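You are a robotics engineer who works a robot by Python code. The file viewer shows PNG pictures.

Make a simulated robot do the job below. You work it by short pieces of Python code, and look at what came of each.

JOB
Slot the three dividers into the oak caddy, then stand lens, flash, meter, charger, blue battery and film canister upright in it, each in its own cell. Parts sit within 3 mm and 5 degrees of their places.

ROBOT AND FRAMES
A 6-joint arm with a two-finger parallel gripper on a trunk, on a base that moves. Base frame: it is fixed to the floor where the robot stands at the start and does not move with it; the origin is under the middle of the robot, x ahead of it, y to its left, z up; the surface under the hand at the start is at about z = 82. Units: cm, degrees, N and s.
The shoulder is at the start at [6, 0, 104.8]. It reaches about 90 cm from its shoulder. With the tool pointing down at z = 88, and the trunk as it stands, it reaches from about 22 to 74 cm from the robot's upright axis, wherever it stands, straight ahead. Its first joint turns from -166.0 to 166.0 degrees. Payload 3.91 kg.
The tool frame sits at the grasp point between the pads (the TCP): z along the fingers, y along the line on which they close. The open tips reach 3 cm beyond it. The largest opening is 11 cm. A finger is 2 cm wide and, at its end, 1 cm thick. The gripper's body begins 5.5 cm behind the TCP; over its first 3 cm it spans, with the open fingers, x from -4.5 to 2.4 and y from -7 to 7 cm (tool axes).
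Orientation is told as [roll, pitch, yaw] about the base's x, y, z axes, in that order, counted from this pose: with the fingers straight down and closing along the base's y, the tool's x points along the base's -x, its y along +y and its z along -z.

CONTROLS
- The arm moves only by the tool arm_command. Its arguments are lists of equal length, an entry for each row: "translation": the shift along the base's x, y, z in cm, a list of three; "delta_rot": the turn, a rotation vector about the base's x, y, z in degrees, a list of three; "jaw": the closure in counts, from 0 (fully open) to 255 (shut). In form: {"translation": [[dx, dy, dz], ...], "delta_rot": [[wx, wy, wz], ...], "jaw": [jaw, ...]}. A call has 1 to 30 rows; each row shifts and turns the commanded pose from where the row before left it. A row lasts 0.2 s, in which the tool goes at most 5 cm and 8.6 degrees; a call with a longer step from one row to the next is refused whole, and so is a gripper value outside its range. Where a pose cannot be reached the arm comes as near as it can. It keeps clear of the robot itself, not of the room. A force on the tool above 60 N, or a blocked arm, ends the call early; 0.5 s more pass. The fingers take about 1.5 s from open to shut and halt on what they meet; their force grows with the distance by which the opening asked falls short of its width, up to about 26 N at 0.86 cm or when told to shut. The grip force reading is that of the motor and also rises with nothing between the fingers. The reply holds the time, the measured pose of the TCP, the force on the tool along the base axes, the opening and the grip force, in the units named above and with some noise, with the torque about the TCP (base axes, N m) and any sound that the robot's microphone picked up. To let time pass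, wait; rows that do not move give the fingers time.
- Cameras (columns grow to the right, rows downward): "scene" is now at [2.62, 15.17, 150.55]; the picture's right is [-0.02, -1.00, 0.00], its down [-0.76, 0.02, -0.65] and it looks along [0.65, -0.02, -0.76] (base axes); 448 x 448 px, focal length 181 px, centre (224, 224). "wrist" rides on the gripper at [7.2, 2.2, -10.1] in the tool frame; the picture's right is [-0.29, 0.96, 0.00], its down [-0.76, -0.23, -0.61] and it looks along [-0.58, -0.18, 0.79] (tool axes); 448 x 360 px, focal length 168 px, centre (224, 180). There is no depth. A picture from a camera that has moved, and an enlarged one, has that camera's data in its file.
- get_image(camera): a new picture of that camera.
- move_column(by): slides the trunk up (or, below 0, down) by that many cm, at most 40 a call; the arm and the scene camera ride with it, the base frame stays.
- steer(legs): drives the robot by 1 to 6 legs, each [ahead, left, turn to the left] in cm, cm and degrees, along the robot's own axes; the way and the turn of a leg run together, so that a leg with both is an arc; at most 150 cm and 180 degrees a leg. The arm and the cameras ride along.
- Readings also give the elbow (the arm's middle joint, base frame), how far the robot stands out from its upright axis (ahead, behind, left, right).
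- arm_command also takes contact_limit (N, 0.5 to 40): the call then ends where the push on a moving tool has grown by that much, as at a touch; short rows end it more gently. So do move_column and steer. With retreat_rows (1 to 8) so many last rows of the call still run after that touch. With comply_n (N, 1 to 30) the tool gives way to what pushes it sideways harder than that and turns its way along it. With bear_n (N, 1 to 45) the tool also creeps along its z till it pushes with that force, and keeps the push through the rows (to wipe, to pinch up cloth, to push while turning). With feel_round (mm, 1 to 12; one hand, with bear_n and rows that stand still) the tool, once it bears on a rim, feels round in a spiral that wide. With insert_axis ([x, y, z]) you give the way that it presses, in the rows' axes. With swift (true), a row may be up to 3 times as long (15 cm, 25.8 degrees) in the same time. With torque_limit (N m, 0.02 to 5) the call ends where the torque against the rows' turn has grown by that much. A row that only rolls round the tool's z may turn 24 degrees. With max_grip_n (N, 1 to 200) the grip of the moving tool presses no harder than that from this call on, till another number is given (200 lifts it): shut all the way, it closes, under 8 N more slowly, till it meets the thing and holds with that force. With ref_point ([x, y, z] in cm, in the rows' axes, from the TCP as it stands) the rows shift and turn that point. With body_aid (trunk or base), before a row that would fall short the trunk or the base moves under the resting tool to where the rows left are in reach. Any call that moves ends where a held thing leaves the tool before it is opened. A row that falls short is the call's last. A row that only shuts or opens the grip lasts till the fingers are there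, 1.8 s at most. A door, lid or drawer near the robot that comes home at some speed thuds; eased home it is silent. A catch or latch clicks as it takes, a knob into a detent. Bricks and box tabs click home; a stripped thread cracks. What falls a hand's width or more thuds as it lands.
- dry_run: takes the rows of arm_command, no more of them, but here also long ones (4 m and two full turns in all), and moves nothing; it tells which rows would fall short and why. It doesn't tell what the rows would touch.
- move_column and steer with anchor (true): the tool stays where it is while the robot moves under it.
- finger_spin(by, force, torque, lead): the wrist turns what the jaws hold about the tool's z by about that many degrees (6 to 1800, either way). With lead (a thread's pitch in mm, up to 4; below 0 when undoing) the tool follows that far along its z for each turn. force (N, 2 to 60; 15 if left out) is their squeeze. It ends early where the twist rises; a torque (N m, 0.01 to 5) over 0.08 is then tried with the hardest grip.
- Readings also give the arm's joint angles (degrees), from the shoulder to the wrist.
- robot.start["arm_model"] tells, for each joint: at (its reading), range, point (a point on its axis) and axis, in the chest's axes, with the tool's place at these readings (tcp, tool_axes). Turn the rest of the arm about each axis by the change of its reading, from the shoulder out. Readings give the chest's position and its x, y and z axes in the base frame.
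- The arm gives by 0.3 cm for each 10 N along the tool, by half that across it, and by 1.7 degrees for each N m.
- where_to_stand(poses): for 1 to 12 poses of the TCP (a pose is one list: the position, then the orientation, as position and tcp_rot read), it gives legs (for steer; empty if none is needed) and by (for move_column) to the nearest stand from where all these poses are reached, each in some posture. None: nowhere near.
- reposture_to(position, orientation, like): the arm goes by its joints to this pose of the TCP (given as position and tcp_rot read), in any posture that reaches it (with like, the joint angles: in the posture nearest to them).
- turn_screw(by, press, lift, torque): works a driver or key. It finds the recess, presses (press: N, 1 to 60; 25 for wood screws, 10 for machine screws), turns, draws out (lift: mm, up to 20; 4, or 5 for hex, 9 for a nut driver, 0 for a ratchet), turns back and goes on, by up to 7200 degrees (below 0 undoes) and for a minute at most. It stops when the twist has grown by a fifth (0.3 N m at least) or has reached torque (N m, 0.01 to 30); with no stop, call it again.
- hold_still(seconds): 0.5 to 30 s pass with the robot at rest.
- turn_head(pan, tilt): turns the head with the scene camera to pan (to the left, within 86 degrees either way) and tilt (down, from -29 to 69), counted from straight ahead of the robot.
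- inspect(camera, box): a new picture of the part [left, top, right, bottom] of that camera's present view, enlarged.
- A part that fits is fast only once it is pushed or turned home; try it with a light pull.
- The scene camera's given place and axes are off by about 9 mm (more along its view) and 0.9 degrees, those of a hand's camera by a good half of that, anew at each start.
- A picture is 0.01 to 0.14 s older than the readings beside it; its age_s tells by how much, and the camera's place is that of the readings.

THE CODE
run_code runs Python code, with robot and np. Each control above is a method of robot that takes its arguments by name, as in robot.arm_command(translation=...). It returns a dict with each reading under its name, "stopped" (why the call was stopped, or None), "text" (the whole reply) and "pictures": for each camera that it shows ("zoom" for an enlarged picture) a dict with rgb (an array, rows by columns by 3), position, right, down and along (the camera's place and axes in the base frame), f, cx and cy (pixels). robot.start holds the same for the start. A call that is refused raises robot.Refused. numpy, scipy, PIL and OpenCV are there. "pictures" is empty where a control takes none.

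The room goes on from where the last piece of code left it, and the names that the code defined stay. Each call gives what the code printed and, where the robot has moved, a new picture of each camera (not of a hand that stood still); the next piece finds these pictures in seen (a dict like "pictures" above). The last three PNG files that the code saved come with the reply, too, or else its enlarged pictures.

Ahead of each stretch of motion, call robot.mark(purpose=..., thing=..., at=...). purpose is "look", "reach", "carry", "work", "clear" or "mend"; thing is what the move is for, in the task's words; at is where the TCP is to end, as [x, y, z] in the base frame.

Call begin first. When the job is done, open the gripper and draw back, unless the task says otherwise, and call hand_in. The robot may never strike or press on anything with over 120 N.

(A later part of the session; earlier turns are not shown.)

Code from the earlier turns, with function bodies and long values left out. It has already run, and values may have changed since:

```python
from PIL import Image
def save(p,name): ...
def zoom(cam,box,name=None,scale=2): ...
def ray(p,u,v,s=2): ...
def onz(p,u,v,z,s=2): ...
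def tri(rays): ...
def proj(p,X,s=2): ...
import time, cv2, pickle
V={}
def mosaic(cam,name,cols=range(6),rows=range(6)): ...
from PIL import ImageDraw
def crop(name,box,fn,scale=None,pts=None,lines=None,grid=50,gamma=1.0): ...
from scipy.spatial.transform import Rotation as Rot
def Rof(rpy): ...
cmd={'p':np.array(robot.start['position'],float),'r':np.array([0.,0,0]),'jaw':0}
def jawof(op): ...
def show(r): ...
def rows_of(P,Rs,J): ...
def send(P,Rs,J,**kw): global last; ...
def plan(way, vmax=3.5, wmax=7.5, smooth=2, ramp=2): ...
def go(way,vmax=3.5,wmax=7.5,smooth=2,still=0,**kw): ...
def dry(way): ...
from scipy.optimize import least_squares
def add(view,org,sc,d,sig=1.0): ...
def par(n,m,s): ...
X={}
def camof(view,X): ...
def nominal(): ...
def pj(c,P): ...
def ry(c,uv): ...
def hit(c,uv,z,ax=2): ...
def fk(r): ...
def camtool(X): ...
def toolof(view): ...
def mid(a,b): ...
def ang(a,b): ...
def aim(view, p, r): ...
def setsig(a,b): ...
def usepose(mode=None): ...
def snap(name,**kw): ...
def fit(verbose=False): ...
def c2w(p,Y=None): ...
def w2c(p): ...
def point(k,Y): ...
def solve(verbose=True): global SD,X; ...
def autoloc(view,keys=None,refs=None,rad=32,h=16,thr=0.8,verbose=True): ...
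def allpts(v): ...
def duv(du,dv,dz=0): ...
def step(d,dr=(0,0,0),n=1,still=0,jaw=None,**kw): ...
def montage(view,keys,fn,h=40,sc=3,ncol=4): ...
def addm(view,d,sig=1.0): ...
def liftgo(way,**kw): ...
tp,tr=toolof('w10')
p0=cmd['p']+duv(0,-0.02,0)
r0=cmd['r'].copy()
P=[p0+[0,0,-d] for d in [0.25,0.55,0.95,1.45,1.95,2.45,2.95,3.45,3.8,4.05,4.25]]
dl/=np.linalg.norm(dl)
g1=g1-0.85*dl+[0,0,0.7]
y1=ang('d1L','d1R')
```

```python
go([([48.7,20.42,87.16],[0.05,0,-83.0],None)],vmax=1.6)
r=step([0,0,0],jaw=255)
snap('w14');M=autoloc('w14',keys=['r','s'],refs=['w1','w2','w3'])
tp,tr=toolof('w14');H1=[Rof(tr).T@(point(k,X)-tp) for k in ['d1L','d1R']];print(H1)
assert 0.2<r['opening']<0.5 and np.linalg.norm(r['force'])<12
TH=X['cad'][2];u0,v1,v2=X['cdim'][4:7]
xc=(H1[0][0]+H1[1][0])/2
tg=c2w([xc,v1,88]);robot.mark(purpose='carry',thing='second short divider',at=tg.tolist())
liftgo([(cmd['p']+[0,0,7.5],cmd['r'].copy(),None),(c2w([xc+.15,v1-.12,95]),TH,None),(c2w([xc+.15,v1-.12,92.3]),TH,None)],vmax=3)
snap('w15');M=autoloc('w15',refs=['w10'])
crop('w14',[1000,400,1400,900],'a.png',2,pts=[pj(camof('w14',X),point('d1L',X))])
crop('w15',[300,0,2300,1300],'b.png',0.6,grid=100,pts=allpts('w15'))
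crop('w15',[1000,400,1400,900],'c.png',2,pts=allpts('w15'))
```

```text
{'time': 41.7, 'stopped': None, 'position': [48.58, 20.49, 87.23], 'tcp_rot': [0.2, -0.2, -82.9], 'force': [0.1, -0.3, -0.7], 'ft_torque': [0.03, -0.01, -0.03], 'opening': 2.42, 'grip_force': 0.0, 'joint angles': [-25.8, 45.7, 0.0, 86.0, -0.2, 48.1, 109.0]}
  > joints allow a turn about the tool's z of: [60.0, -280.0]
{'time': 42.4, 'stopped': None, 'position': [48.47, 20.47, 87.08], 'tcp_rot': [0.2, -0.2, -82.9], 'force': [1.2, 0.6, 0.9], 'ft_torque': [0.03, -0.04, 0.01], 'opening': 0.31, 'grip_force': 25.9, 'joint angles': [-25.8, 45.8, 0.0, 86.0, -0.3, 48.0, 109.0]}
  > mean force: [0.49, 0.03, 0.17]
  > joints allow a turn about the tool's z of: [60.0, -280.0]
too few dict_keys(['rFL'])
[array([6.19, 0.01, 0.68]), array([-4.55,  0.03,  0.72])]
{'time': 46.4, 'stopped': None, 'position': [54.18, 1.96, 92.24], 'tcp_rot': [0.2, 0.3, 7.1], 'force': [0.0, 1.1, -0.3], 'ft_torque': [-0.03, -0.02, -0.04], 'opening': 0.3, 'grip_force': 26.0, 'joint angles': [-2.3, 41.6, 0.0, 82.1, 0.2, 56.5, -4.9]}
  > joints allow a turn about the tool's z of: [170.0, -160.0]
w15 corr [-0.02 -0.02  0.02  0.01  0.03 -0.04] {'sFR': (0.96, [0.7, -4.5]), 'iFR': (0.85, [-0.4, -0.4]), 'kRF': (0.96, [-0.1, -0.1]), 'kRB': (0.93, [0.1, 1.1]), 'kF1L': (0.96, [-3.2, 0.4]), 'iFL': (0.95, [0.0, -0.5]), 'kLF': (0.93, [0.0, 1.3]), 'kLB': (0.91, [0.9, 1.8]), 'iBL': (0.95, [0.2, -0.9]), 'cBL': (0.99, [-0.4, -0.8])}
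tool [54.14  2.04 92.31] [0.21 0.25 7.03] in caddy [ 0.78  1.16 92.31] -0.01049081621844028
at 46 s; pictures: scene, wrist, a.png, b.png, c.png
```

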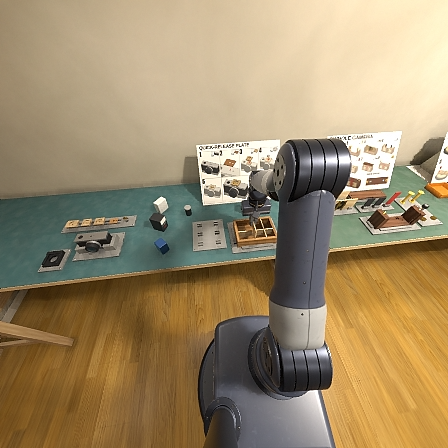

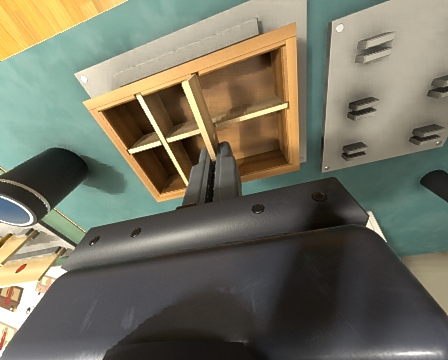

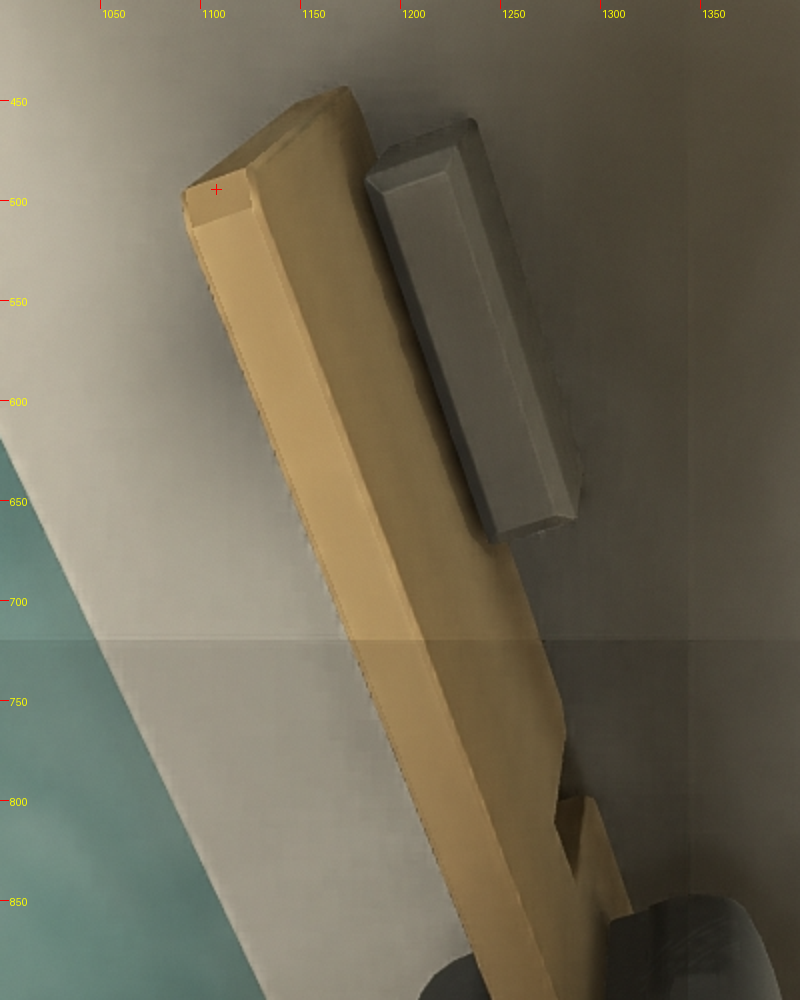

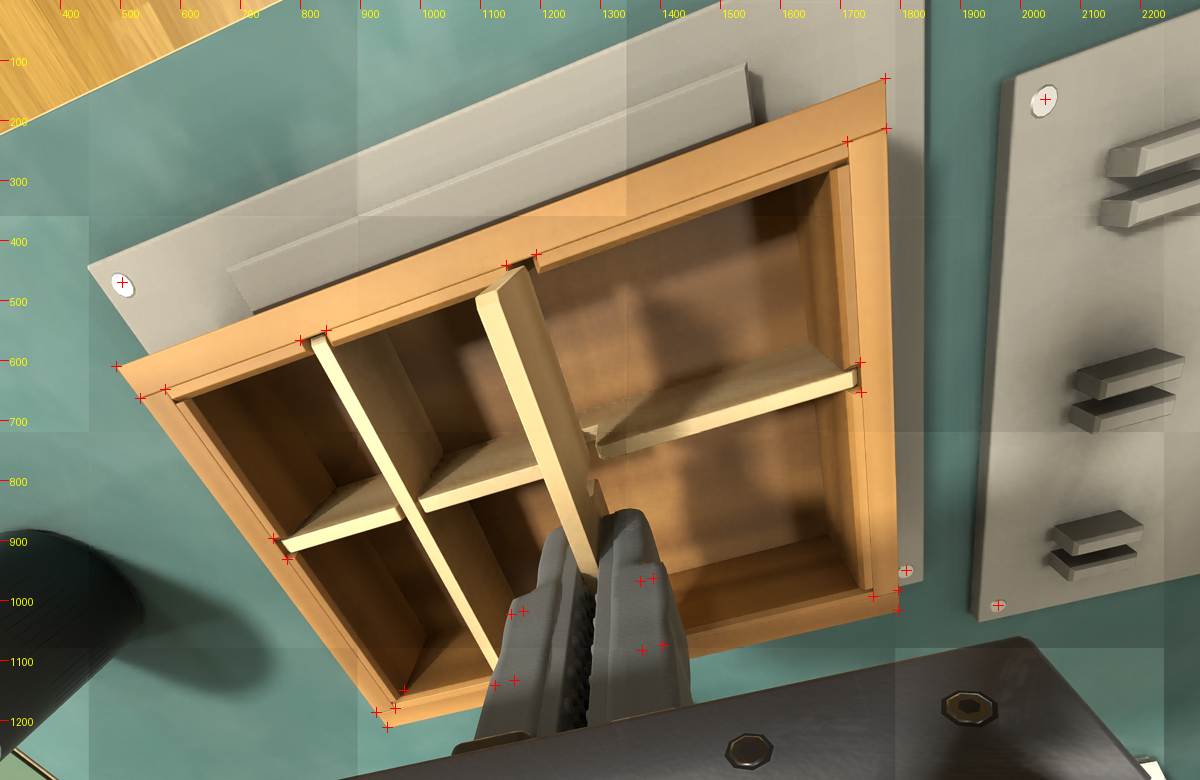

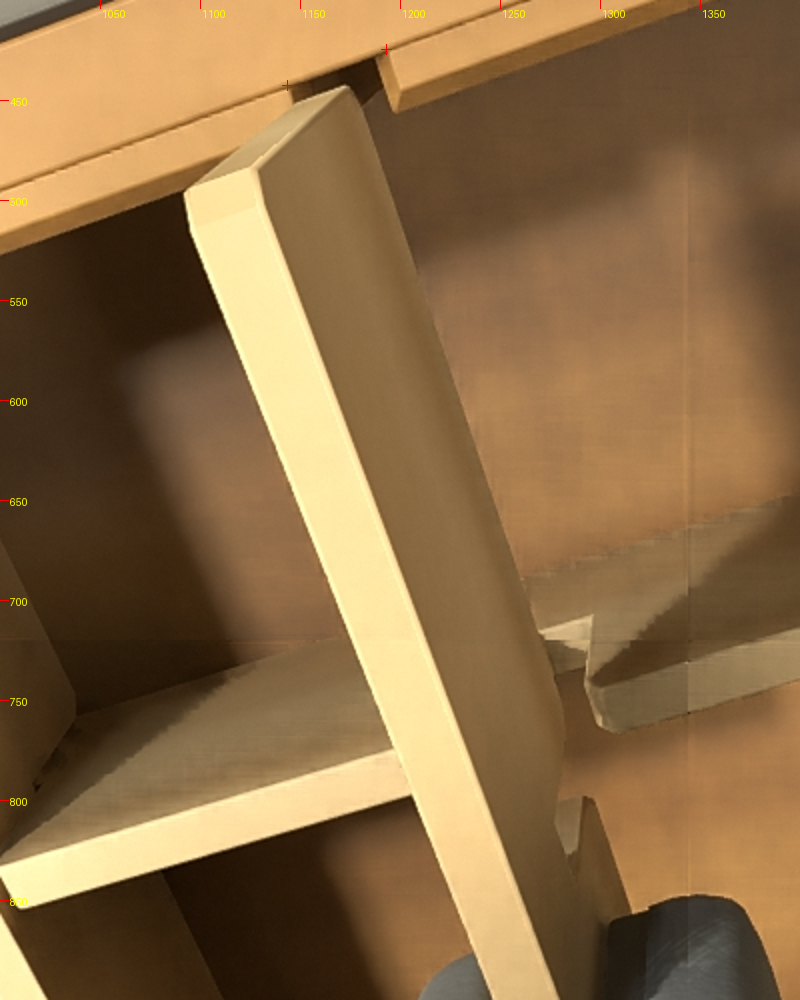

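```python
print(hit(camtool(X),(1000+225/2,400+217/2),0.72))
p0=cmd['p']+duv(-0.07,0.02,0);r0=cmd['r'].copy()
P=[p0+[0,0,-d] for d in [0.35,0.6,0.9,1.3,1.8,2.3,2.8,3.3,3.8,4.15,4.4,4.6]]
r=send(P,[r0]*len(P),[255]*len(P),contact_limit=8)
snap('w16');M=autoloc('w16',refs=['w10'])
crop('w16',[200,0,2200,1300],'a.png',0.6,grid=100,pts=allpts('w16'))
mosaic('scene','s16',cols=range(1,5),rows=range(2,4))
crop('s16',[1380,1190,1700,1470],'b.png',3.6)
crop('s16',[860,1160,1180,1550],'c.png',3)
```

```text
[ 6.07 -0.01  0.72]
{'time': 49.1, 'stopped': None, 'position': [54.2, 1.94, 88.06], 'tcp_rot': [0.2, -0.1, 7.1], 'force': [-1.2, 2.1, 6.8], 'ft_torque': [0.04, -0.07, -0.02], 'opening': 0.3, 'grip_force': 26.0, 'joint angles': [-2.2, 46.1, 0.0, 83.6, 0.3, 50.2, -5.0]}
  > joints allow a turn about the tool's z of: [170.0, -160.0]
w16 corr [-0.01  0.06 -0.05  0.04  0.07  0.14] {'sFR': (0.96, [-0.6, -4.8]), 'iFR': (0.89, [0.3, -1.5]), 'kRF': (0.97, [0.6, -0.2]), 'kRB': (0.83, [1.1, 1.6]), 'kF2L': (0.81, [-5.5, 1.3]), 'kF1R': (0.97, [0.6, -1.5]), 'kF1L': (0.93, [-4.9, 0.7]), 'iFL': (0.94, [-0.9, -0.6]), 'kLF': (0.95, [-0.3, 0.1]), 'kLB': (0.93, [0.7, 3.9])}
tool [54.1   2.06 87.97] [ 0.22 -0.07  7.13] in caddy [ 0.75  1.18 87.97] 0.08337260366386356
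at 49 s; pictures: scene, wrist, a.png, b.png, c.png
```

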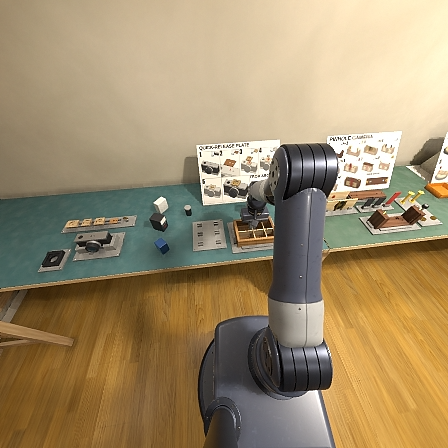

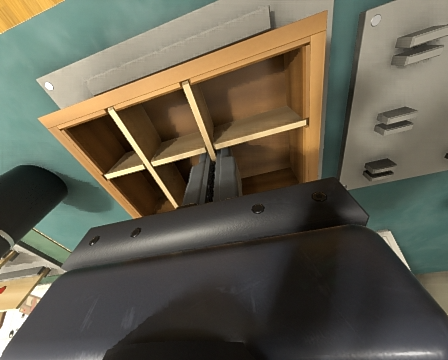

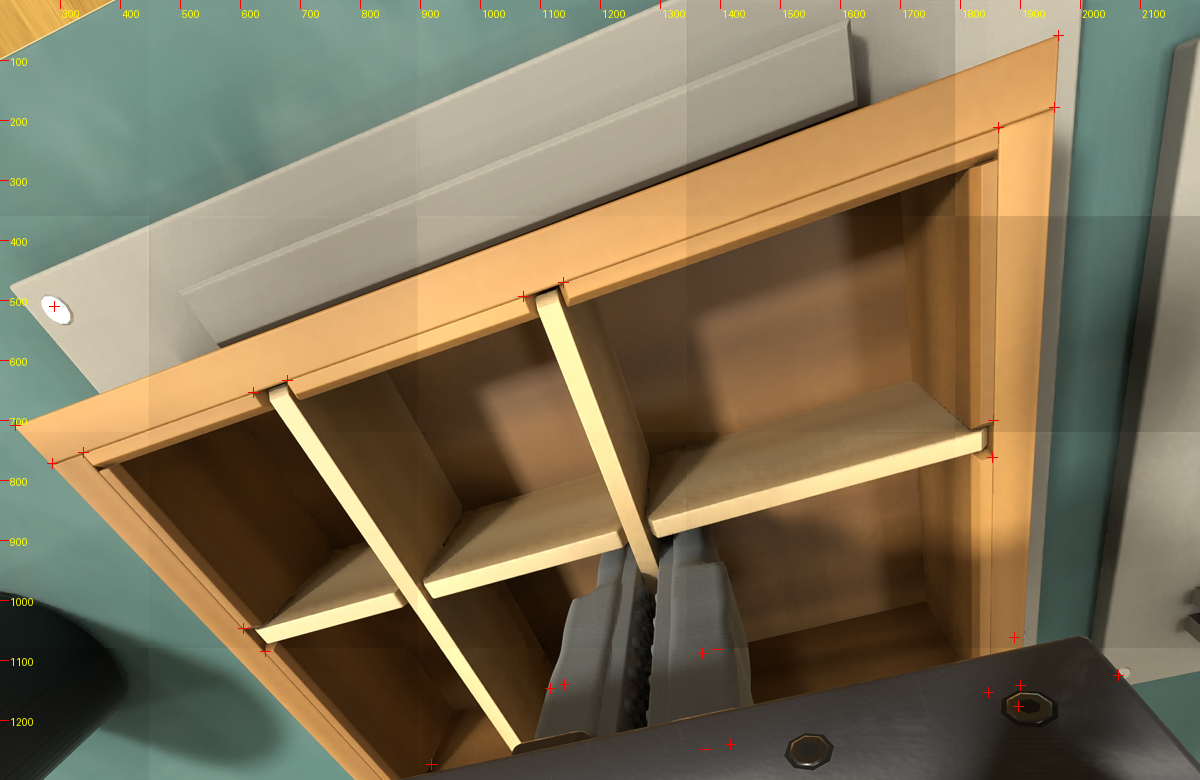

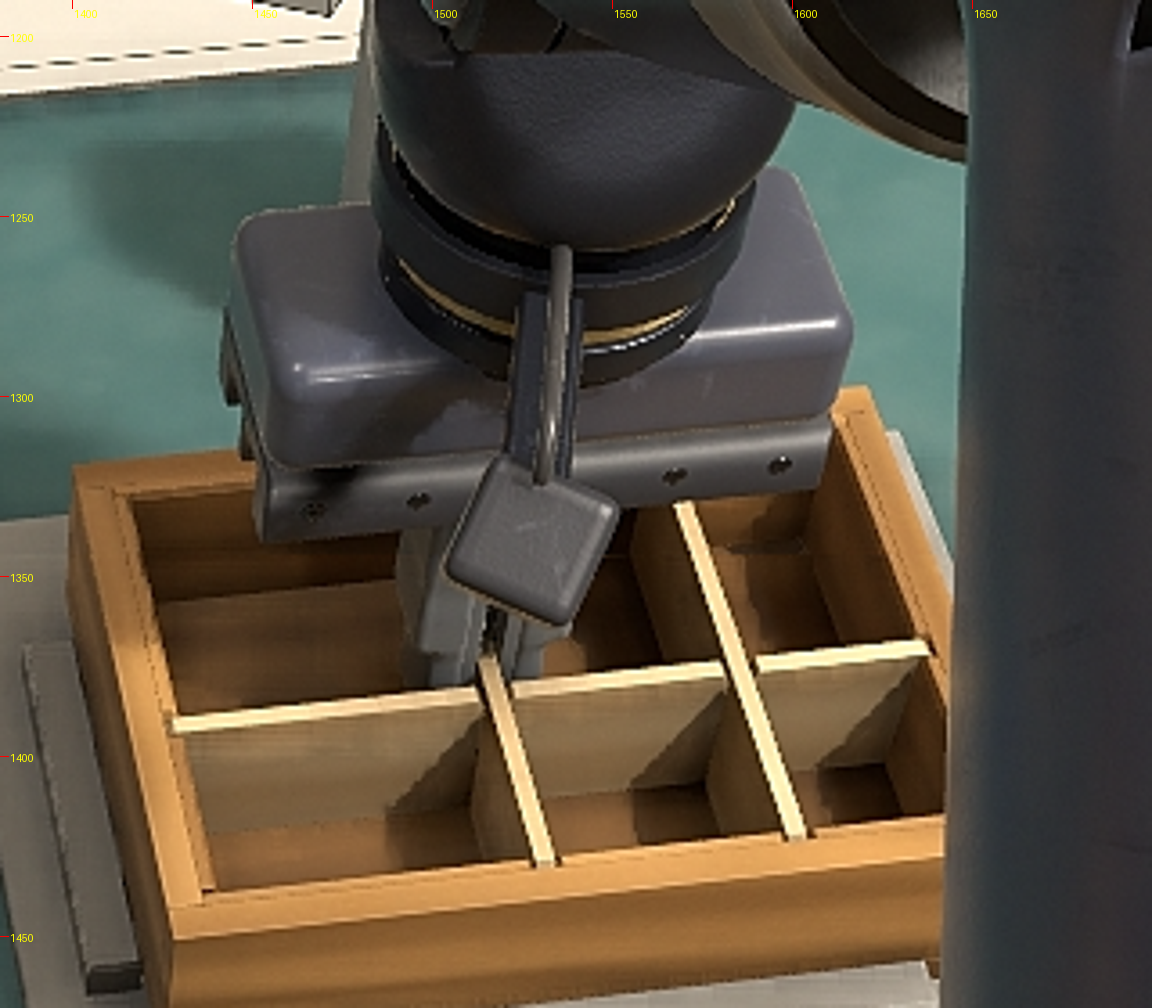

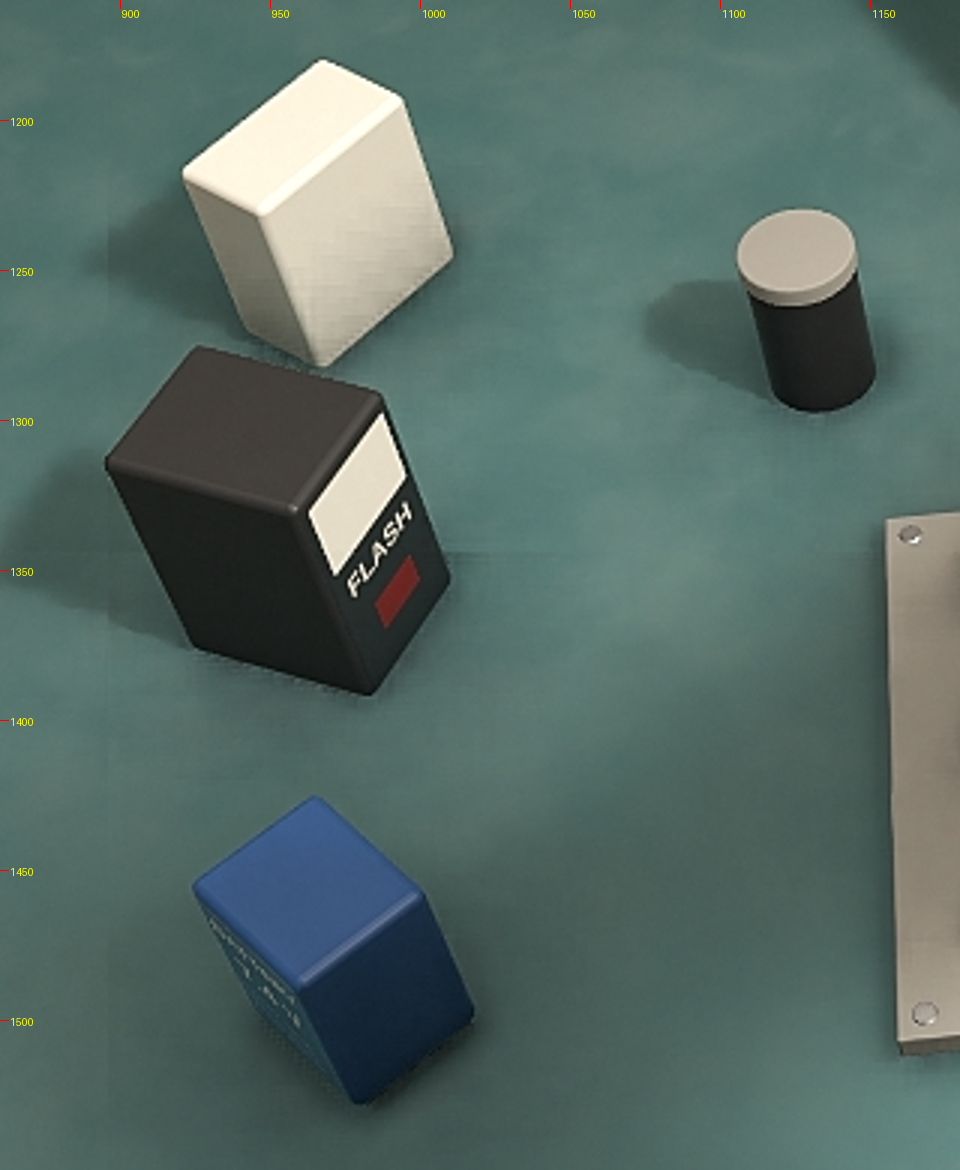

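```python
from scipy.ndimage import map_coordinates,gaussian_filter1d
from scipy.spatial import ConvexHull
ZT=82.02
_d=np.array([[np.cos(a)*np.cos(e),np.sin(a)*np.cos(e),np.sin(e)] for a in np.radians([0,30,60,90]) for e in np.radians([0,30,60])]+[[0,0,1]])
def boxpts(x,y,yaw,a,b,h,z0=None,rr=0.2):
    z0=ZT if z0 is None else z0;P=[]
    for sx in(1,-1):
        for sy in(1,-1):
            for sz in(1,-1): P.append((np.array([a/2-rr,b/2-rr,h/2-rr])+rr*_d)*[sx,sy,sz])
    return np.concatenate(P)@Rot.from_euler('z',yaw,degrees=True).as_matrix().T+[x,y,z0+h/2]
def cylpts(x,y,d,h,z0=None,rr=0.08):
    z0=ZT if z0 is None else z0;t=np.linspace(0,2*np.pi,48,endpoint=False)
    return np.concatenate([np.c_[x+R*np.cos(t),y+R*np.sin(t),z+0*t] for R,z in[(d/2-rr,z0),(d/2,z0+rr),(d/2,z0+h-rr),(d/2-rr,z0+h)]])
def outline(c,P):
    U=pj(c,P);h=ConvexHull(U).vertices;return [(U[a],U[b]) for a,b in zip(h,np.roll(h,-1))]
def getcam(v): return camtool(X) if v[0]=='T' else camof(v,X)
def silfit(fun,x0,sig,views,rads=(14,8,4,3),mask=None,thr=4):
    x0=np.array(x0,float);x=x0.copy();sig=np.array(sig,float)
    for rad in rads:
        D=[]
        for v in views:
            c=getcam(v);U=pj(c,fun(x));h=ConvexHull(U).vertices;img=V[v.lstrip('T')]['rgb'];A=[];B=[];Q=[];acc=0;stp=6 if v[0]=='s' else 12
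            rd=rad*(1 if v[0]=='s' else 1.6)
            for a,b in zip(h,np.roll(h,-1)):
                L=np.linalg.norm(U[b]-U[a]);e=(U[b]-U[a])/L;n=np.array([e[1],-e[0]])
                while acc<L:
                    p=U[a]+e*acc;acc+=stp
                    if not(rd<p[0]<2688-rd and rd<p[1]<img.shape[0]-rd) or (mask and not mask(v,p)): continue
                    s=np.arange(-rd-2,rd+2.1,.5);G=p+s[:,None,None]*n+np.array([-2,0,2])[None,:,None]*e
                    I=np.stack([map_coordinates(img[...,k],[G[...,1]-.5,G[...,0]-.5],order=1,output=float).mean(1) for k in range(3)],1)
                    g=np.linalg.norm(gaussian_filter1d(I,2,axis=0,order=1),axis=1)*2;g[:4]=0;g[-4:]=0;i=g.argmax()
                    if g[i]>thr and 4<i<len(s)-5: A.append(a);B.append(b);Q.append(p+s[i]*n)
                acc-=L
            if Q: D.append((c,np.array(A),np.array(B),np.array(Q)))
        def res(y):
            P=fun(y);R=[]
            for c,A,B,Q in D:
                U=pj(c,P);e=U[B]-U[A];e/=np.linalg.norm(e,axis=1)[:,None];d=Q-U[A];R.append(d[:,0]*e[:,1]-d[:,1]*e[:,0])
            return np.concatenate(R+[(y-x0)/sig])
        sol=least_squares(res,x,loss='cauchy',f_scale=max(1.5,rad/3));x=sol.x
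    print(np.round(x,2).tolist(),'n',[len(d[1]) for d in D],'med',np.round(np.median(np.abs(sol.fun)),2))
    return x
def showfit(items,fn,T=400,ncol=3,gamma=0.8):
    im=Image.new('RGB',(T*min(ncol,len(items)),T*((len(items)+ncol-1)//ncol)))
    for i,(v,P) in enumerate(items):
        c=getcam(v);U=pj(c,P);lo,hi=U.min(0),U.max(0);m=(lo+hi)/2;h=int((hi-lo).max()*.6)
        crop(v.lstrip('T'),[int(m[0])-h,int(m[1])-h,int(m[0])+h,int(m[1])+h],'/tmp/t.bmp',T/(2*h),lines=outline(c,P),grid=0,gamma=gamma)
        im.paste(Image.open('/tmp/t.bmp'),(i%ncol*T,i//ncol*T))
    im.save(fn)
c=camof('s16',X);f=lambda u,v:(860+u/3,1160+v/3)
print(pj(c,point('rFL',X))-f(925,1014),pj(c,point('rBL',X))-f(910,534))
OB={}
for nm,bot,top in [('charger',(320,369),[(181,172),(262,213),(404,97),(323,58)]),('flash',(372,698),[(103,462),(297,512),(382,393),(198,344)]),('battery',(358,1109),[(191,886),(304,986),(424,892),(315,794)])]:
    B=hit(c,f(*bot),ZT);o,d=ry(c,f(*top[1]));t=((B-o)[:2]@d[:2])/(d[:2]@d[:2]);z=(o+t*d)[2]
    T=np.array([hit(c,f(*a),z) for a in top]);e1=T[1]-T[0]+T[2]-T[3];e2=T[2]-T[1]+T[3]-T[0]
    x0=[*T.mean(0)[:2],np.degrees(np.arctan2(e1[1],e1[0])),np.linalg.norm(e1)/2,np.linalg.norm(e2)/2,z-ZT];print(nm,np.round(x0,2))
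    OB[nm]=silfit(lambda x:boxpts(*x),x0,[1,1,10,1,1,1],['s16','w0'],rads=(8,5,3))
showfit([(v,boxpts(*OB[n])) for v in ['s16','w0'] for n in ['charger','flash','battery']],'a.png')
crop('w10',[0,780,780,1400],'b.png',1.3,gamma=.7)
crop('w4',[130,600,900,1200],'c.png',1.4)
```

```text
[-0.28 -0.35] [-0.07 -0.04]
charger [  71.17   47.58 -122.36    3.17    5.61    6.26]
[71.22, 47.4, -122.22, 3.24, 5.18, 6.49] n [35, 55] med 0.21
flash [  58.7    45.68 -108.64    5.54    4.31    7.58]
[58.71, 45.66, -108.73, 5.67, 4.46, 7.67] n [53, 70] med 0.19
battery [  45.93   41.85 -131.24    4.31    3.49    5.37]
[45.98, 41.82, -132.35, 4.44, 3.64, 5.5] n [43, 72] med 0.37
at 49 s; pictures: a.png, b.png, c.png
```

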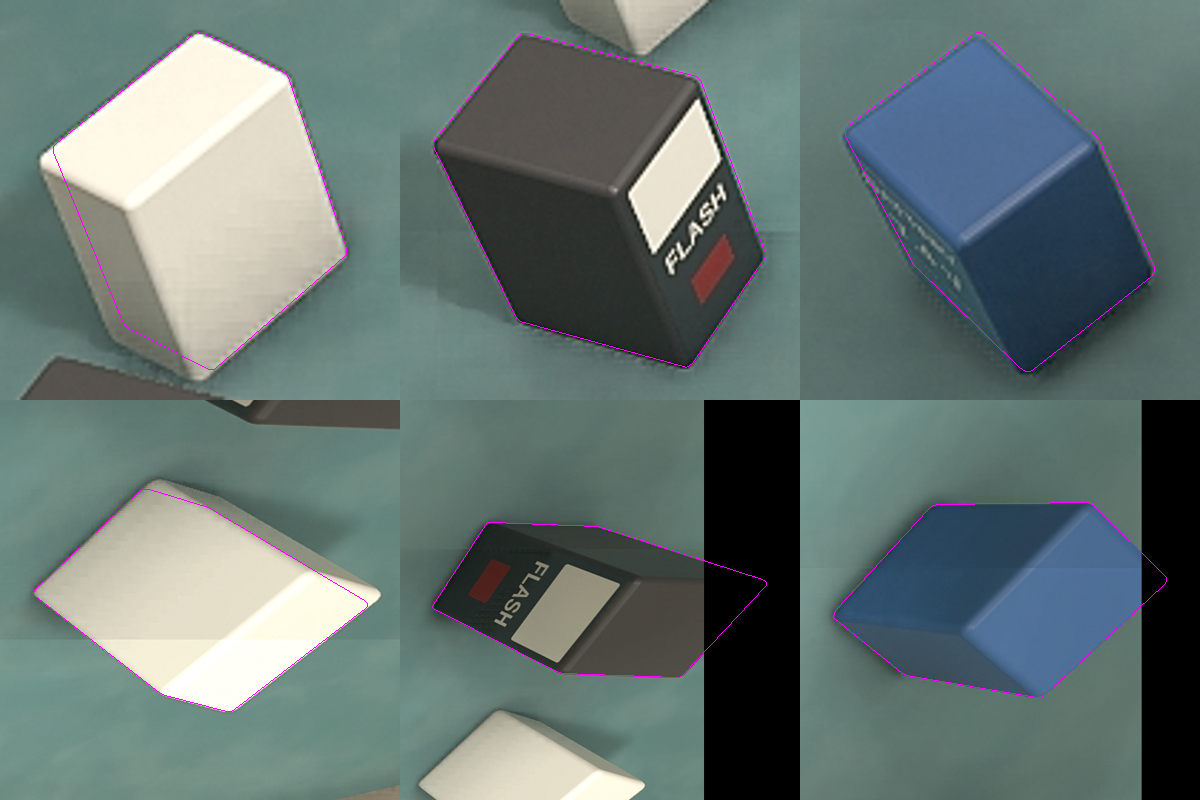

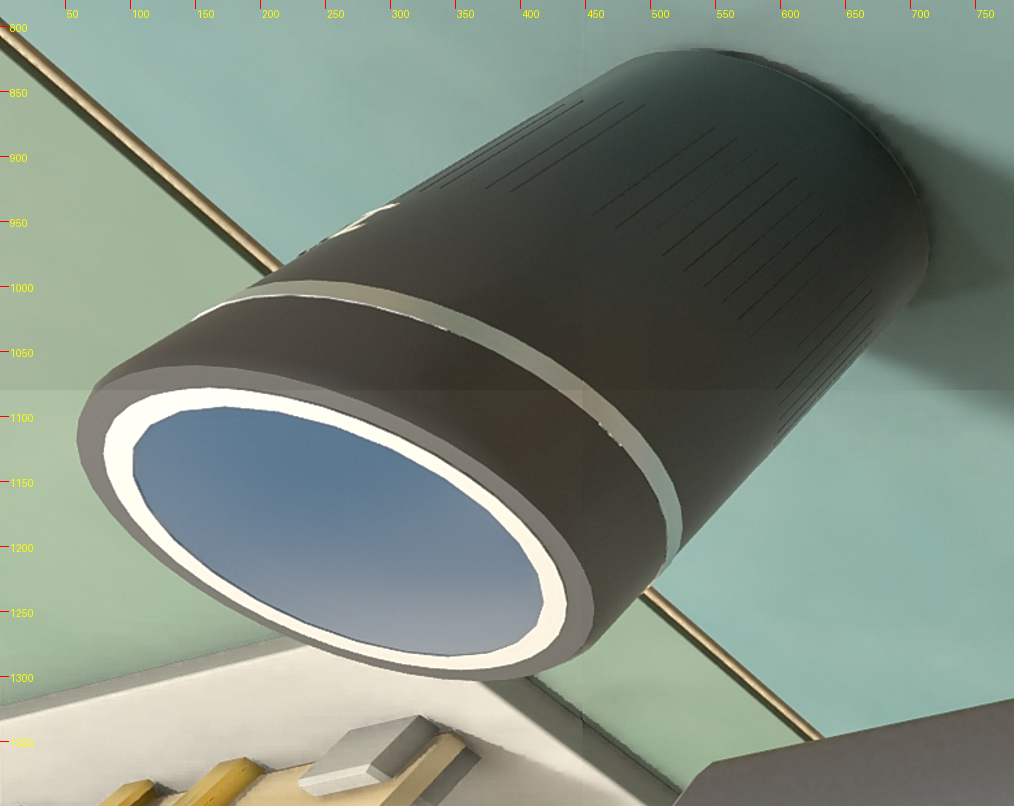

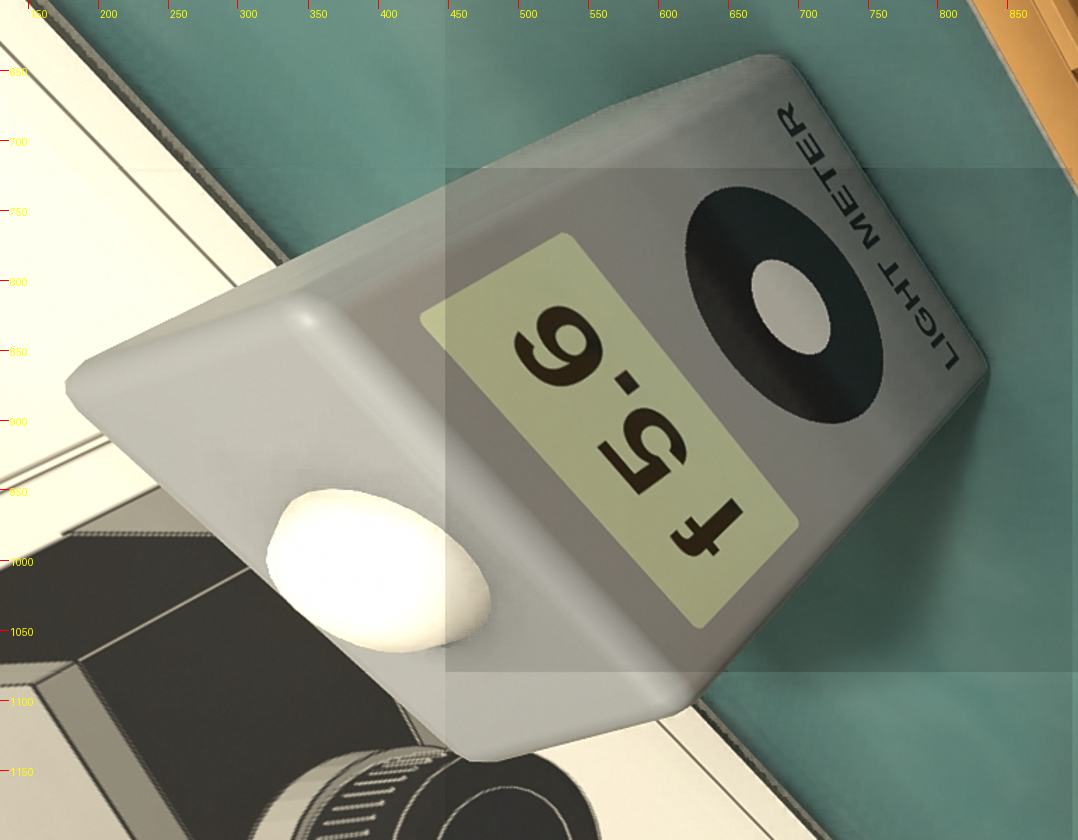

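```python
def chroma(v):
    if v+'c' not in V:
        q=dict(V[v]);a=q['rgb'].astype(np.float32)+12
        q['rgb']=np.stack([128+250*np.log(a[...,1]/a[...,0]),128+150*np.log(a[...,2]/a[...,1]),30*np.log(a.mean(2))],2).clip(0,255).astype(np.uint8);V[v+'c']=q
    if 'v_'+v in X: X['v_'+v+'c']=X['v_'+v]
    return v+'c'
OB['charger']=silfit(lambda x:boxpts(*x),[71.1,47.6,-122.3,3.24,5.65,6.45],[1,1,10,1,1,1],[chroma('s16'),chroma('w0')],rads=(5,3))
OB['battery']=silfit(lambda x:boxpts(*x),OB['battery'],[1,1,10,1,1,1],[chroma('s16'),chroma('w0')],rads=(5,3))
T,_=tri([ry(camof('w10',X),(335/1.3,780+525/1.3)),ry(camof('s1',X),(1300+837/1.6,1050+414/1.6))]);print(T,_)
OB['lens']=silfit(lambda x:cylpts(*x),[T[0],T[1],5.6,T[2]-ZT],[1,1,1,1],['w10','s1'],mask=lambda v,p:v!='s1' or p[0]>1787)
c=camof('s16',X);T=hit(c,f(797,250),87.1)
OB['can']=silfit(lambda x:cylpts(*x),[T[0],T[1],3.1,5.1],[1,1,1,1],['s16'],rads=(8,5,3))
c=camof('w4',X);g=lambda u,v:(130+u/1.4,600+v/1.4)
B=hit(c,g(785,45),ZT);o,d=ry(c,g(315,305));t=((B-o)[:2]@d[:2])/(d[:2]@d[:2]);z=(o+t*d)[2]
T=np.array([hit(c,g(*a),z) for a in [(475,768),(690,705),(315,305),(55,378)]]);e1=T[1]-T[0]+T[2]-T[3];e2=T[2]-T[1]+T[3]-T[0]
x0=[*T.mean(0)[:2],np.degrees(np.arctan2(-e1[1],-e1[0])),np.linalg.norm(e1)/2,np.linalg.norm(e2)/2,z-ZT];print(np.round(x0,2))
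autoloc('w7',refs=['w4'],verbose=False);autoloc('w5',refs=['w4'],verbose=False)
OB['meter']=silfit(lambda x:boxpts(*x,rr=.3),x0,[1,1,10,1,1,1],[chroma('w4'),chroma('w5'),chroma('w7'),chroma('s0')],mask=lambda v,p:v[0]!='s' or p[1]>1275)
showfit([('w0',boxpts(*OB['charger'])),('s16',boxpts(*OB['battery'])),('s16',cylpts(*OB['can'])),('w10',cylpts(*OB['lens'])),('s1',cylpts(*OB['lens'])),('w8',cylpts(*OB['can']))]+[(v,boxpts(*OB['meter'],rr=.3)) for v in['w4','w7','s0']],'a.png')
print(X['cdim'],X['cfl'])
```

```text
[71.0, 47.5, -122.27, 3.27, 5.68, 6.53] n [48, 64] med 0.11
[45.98, 41.82, -132.24, 4.44, 3.63, 5.49] n [47, 72] med 0.33
[ 55.98 -20.82  90.92] [np.float64(0.1245962778349396), np.float64(0.12459627783494022)]
[56.02, -20.57, 5.65, 8.71] n [113, 24] med 0.62
[67.49, 33.04, 3.07, 5.31] n [31] med 0.08
[67.78  0.27  6.81  3.54  5.88 10.09]
tool [52.55  0.57 87.9 ] [ 0.12 -0.22 96.96] in caddy [-0.97 -0.11 87.9 ] 89.91728793544817
tool [52.39  0.52 92.23] [ 0.14 -0.18 97.25] in caddy [-1.14 -0.14 92.23] 90.20702839028348
[67.81, 0.25, 6.96, 3.67, 6.06, 10.24] n [130, 147, 38, 17] med 0.31
[ 6.29  8.89  5.54  8.15 -0.99  1.2  -4.    0.35] [ 5.24  0.25 83.45]
at 49 s; pictures: a.png
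```

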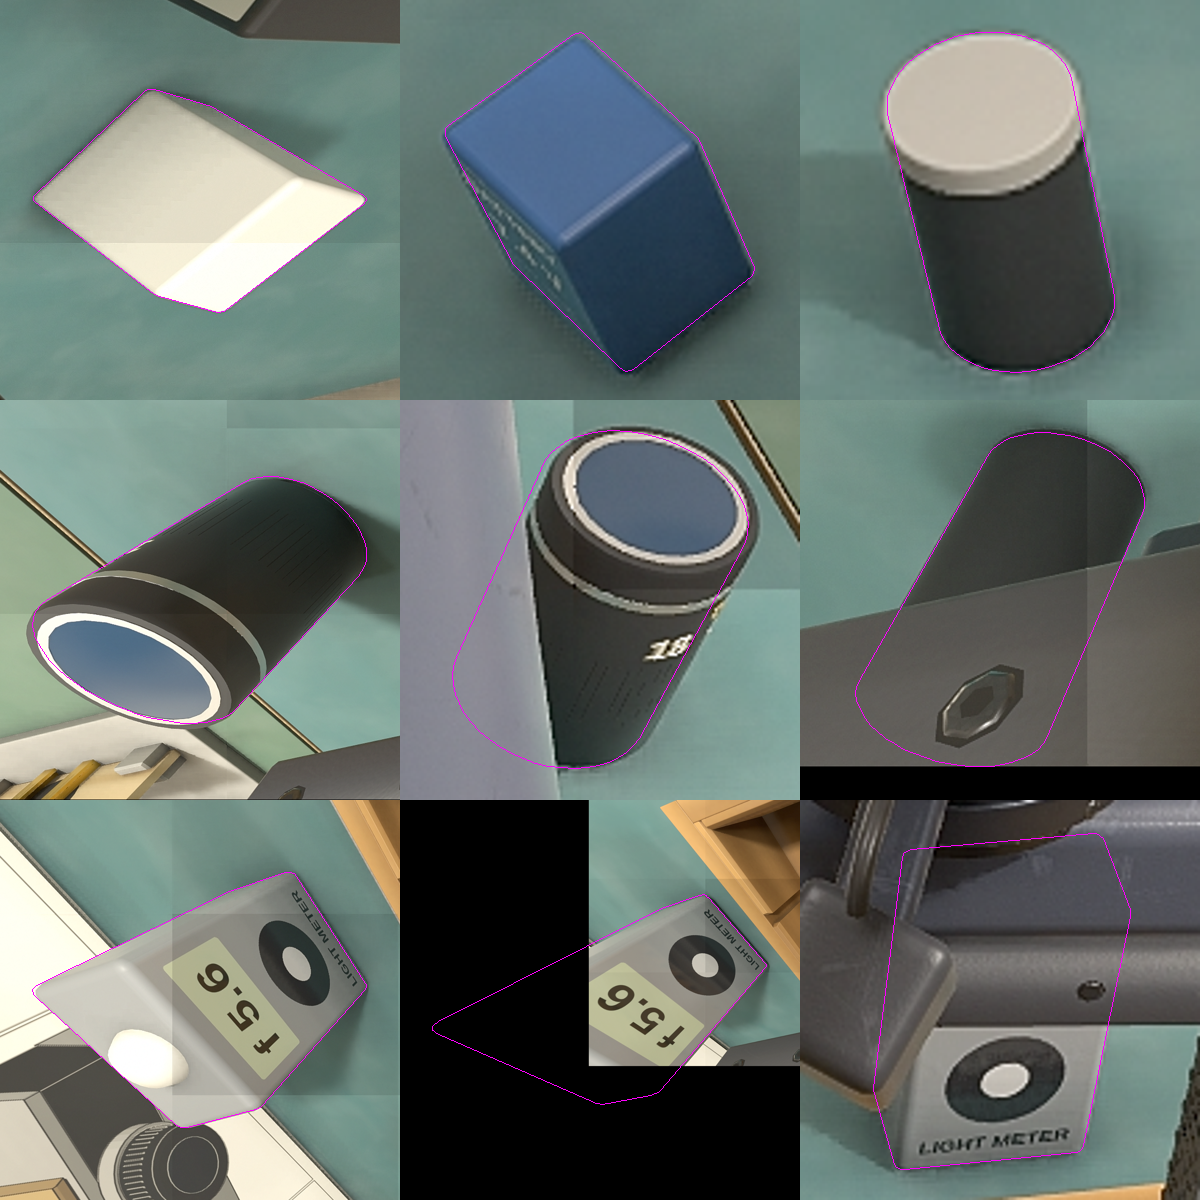

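```python
ct=camtool(X)
def ortho(v,x,yr,zr,fn,sc=120,gamma=.6):
    ys=np.arange(yr[0],yr[1],1/sc);zs=np.arange(zr[0],zr[1],1/sc);Y,Z=np.meshgrid(ys,zs)
    U=pj(ct,np.stack([x+0*Y,Y,Z],-1)).astype(np.float32)-.5
    im=Image.fromarray(cv2.remap(V[v]['rgb'],U[...,0],U[...,1],cv2.INTER_CUBIC)).point(lambda a:255*(a/255)**gamma);d=ImageDraw.Draw(im)
    for y in np.arange(0,2.1,.5):
        for s in(1,-1):
            a=(s*(V[v]['opening']/2+y)-yr[0])*sc;d.line([(a,0),(a,im.height)],fill=(255,0,0))
    for z in range(-6,4): d.line([(0,(z-zr[0])*sc),(20,(z-zr[0])*sc)],fill=(255,255,0));d.text((22,(z-zr[0])*sc),str(z),fill=(255,255,0))
    im.save(fn)
ortho('w8',0.9,(-3.6,3.6),(-4,3.5),'a.png')
crop('s0',[1335,1200,1395,1350],'b.png',7,gamma=.7)
OB['lens']=silfit(lambda x:cylpts(*x),[56.0,-20.8,5.65,8.9],[1,1,1,1],['w10','w11','w15','s1'],rads=(4,3,3),mask=lambda v,p:v!='s1' or p[0]>1787)
for nm,pose in [('lens',[56,-20.8,91,0,0,7]),('flash',[58.7,45.66,90,0,0,-18.7]),('flash up',[58.7,45.66,103,0,0,-18.7]),('meter',[67.8,.25,92,0,0,7]),('meter up',[67.8,.25,105,0,0,7]),('charger',[71,47.5,89.5,0,0,57.7]),('can',[67.5,33,89.3,0,0,30]),('can up',[67.5,33,96,0,0,30])]:
    print(nm,robot.where_to_stand(poses=[pose])['text'])
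```

```text
[56.12, -20.79, 5.71, 8.83] n [125, 119, 90, 30] med 0.45
lens legs: []
by: 0.0
flash legs: [[7.5, 15.0, 0.0]]
by: 0.0
flash up legs: [[15.0, 15.0, 0.0]]
by: 0.0
meter legs: [[7.5, 0.0, 0.0]]
by: 0.0
meter up legs: [[7.5, 0.0, 0.0]]
by: 10.0
charger legs: [[15.0, 22.5, 0.0]]
by: 0.0
can legs: [[15.0, 7.5, 0.0]]
by: 0.0
can up legs: [[15.0, 7.5, 0.0]]
by: 0.0
at 49 s; pictures: scene, wrist, a.png, b.png
```

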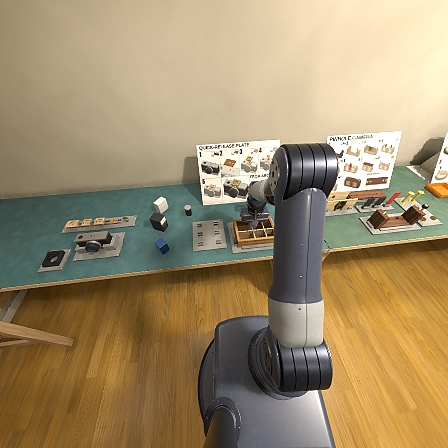

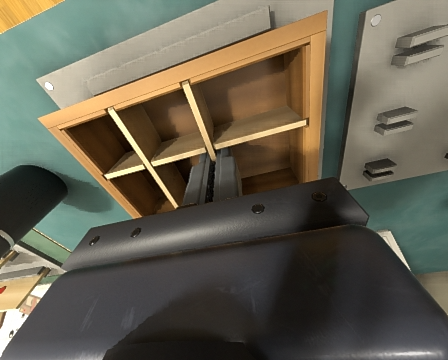

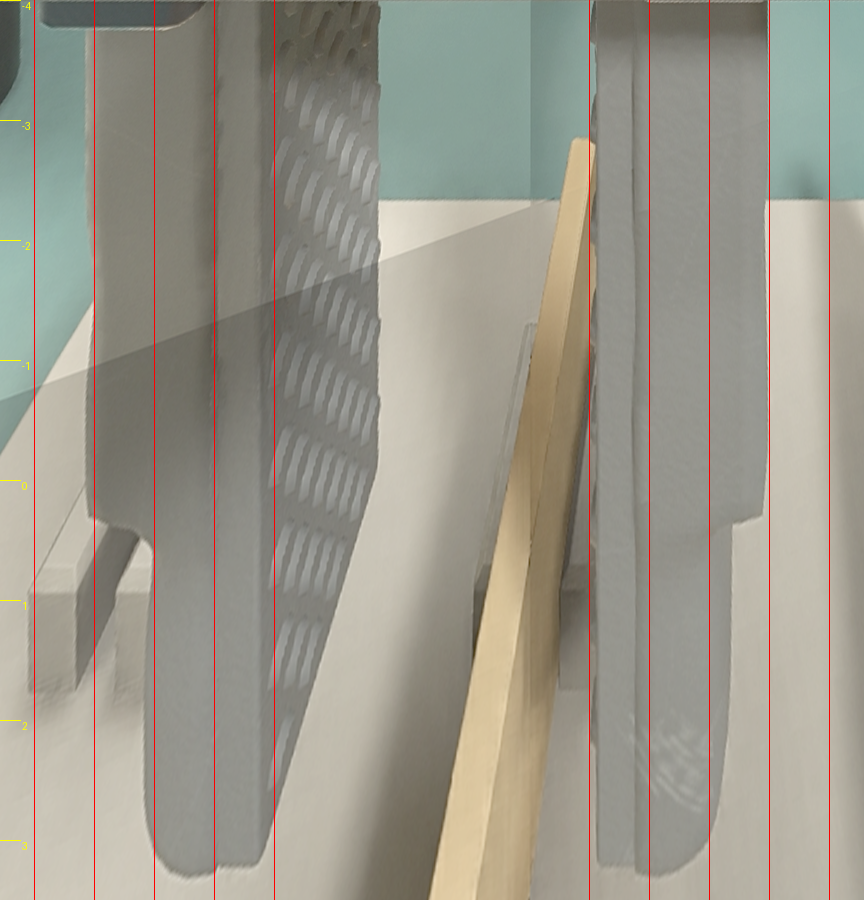

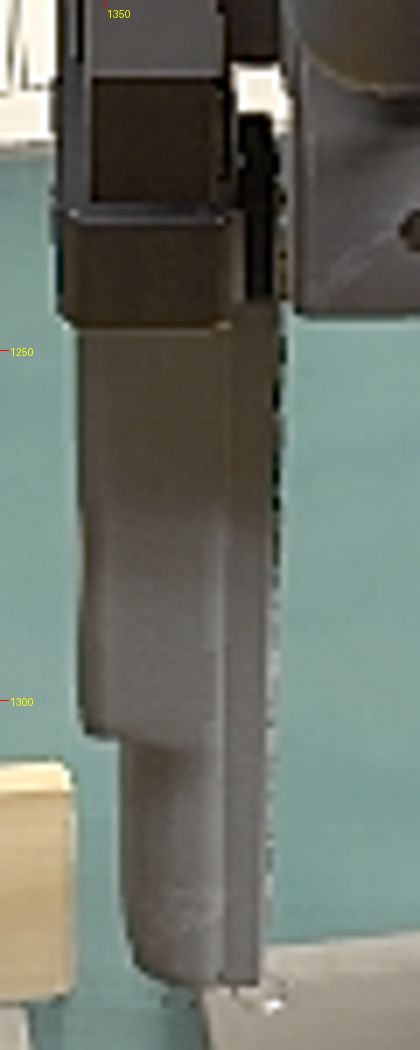

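```python
robot.mark(purpose='clear',thing='second short divider',at=(cmd['p']+[0,0,5]).tolist())
step([0,0,0],jaw=jawof(2.4))
L=OB['lens'];robot.mark(purpose='reach',thing='lens',at=[L[0],L[1],90.3])
go([(cmd['p']+[0,0,5],cmd['r'].copy(),None),(cmd['p']+[0,-1.5,9],TH,jawof(4)),([L[0],L[1],97.5],TH,jawof(8.4)),([L[0],L[1],95],TH,None)],vmax=3)
snap('w17');M=autoloc('w17',refs=['w10','w4'])
OB['lens2']=silfit(lambda x:cylpts(*x),L,[1,1,.1,.1],['w17'],rads=(8,5,3),mask=lambda v,p:p[1]<1100)
showfit([('w17',cylpts(*OB['lens2']))],'a.png',T=800)
crop('w17',[1500,0,2688,1100],'b.png',1,grid=100,pts=allpts('w17'))
```

```text
{'time': 51.0, 'stopped': None, 'position': [54.25, 2.0, 87.98], 'tcp_rot': [0.2, 0.0, 7.1], 'force': [-0.2, 0.2, 0.0], 'ft_torque': [0.01, 0.0, -0.02], 'opening': 2.43, 'grip_force': 0.0, 'joint angles': [-2.2, 46.1, 0.0, 83.4, 0.3, 50.4, -5.0]}
  > mean force: [-0.14, 0.28, -0.11]
  > joints allow a turn about the tool's z of: [170.0, -160.0]
{'time': 54.2, 'stopped': None, 'position': [56.01, -20.82, 94.94], 'tcp_rot': [-0.2, 0.3, 7.1], 'force': [-0.1, 0.4, 0.5], 'ft_torque': [-0.03, 0.0, 0.0], 'opening': 8.27, 'grip_force': 0.1, 'joint angles': [22.4, 47.1, 0.0, 66.7, -0.2, 66.3, -29.5]}
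  > joints allow a turn about the tool's z of: [200.0, -140.0]
w17 corr [ 0.03  0.03  0.02  0.04  0.03 -0.03] {'iFR': (0.94, [-0.2, 1.6]), 'kF2L': (0.94, [0.8, 0.7]), 'sFR': (0.93, [-2.3, -1.0]), 'kRB': (0.86, [0.2, -1.6])}
tool [ 55.97 -20.65  94.97] [-0.09  0.28  7.11] in caddy [ -0.18 -21.59  94.97] 0.06553595771162701
[56.06, -20.75, 5.63, 8.88] n [102] med 0.66
at 54 s; pictures: scene, wrist, a.png, b.png
```

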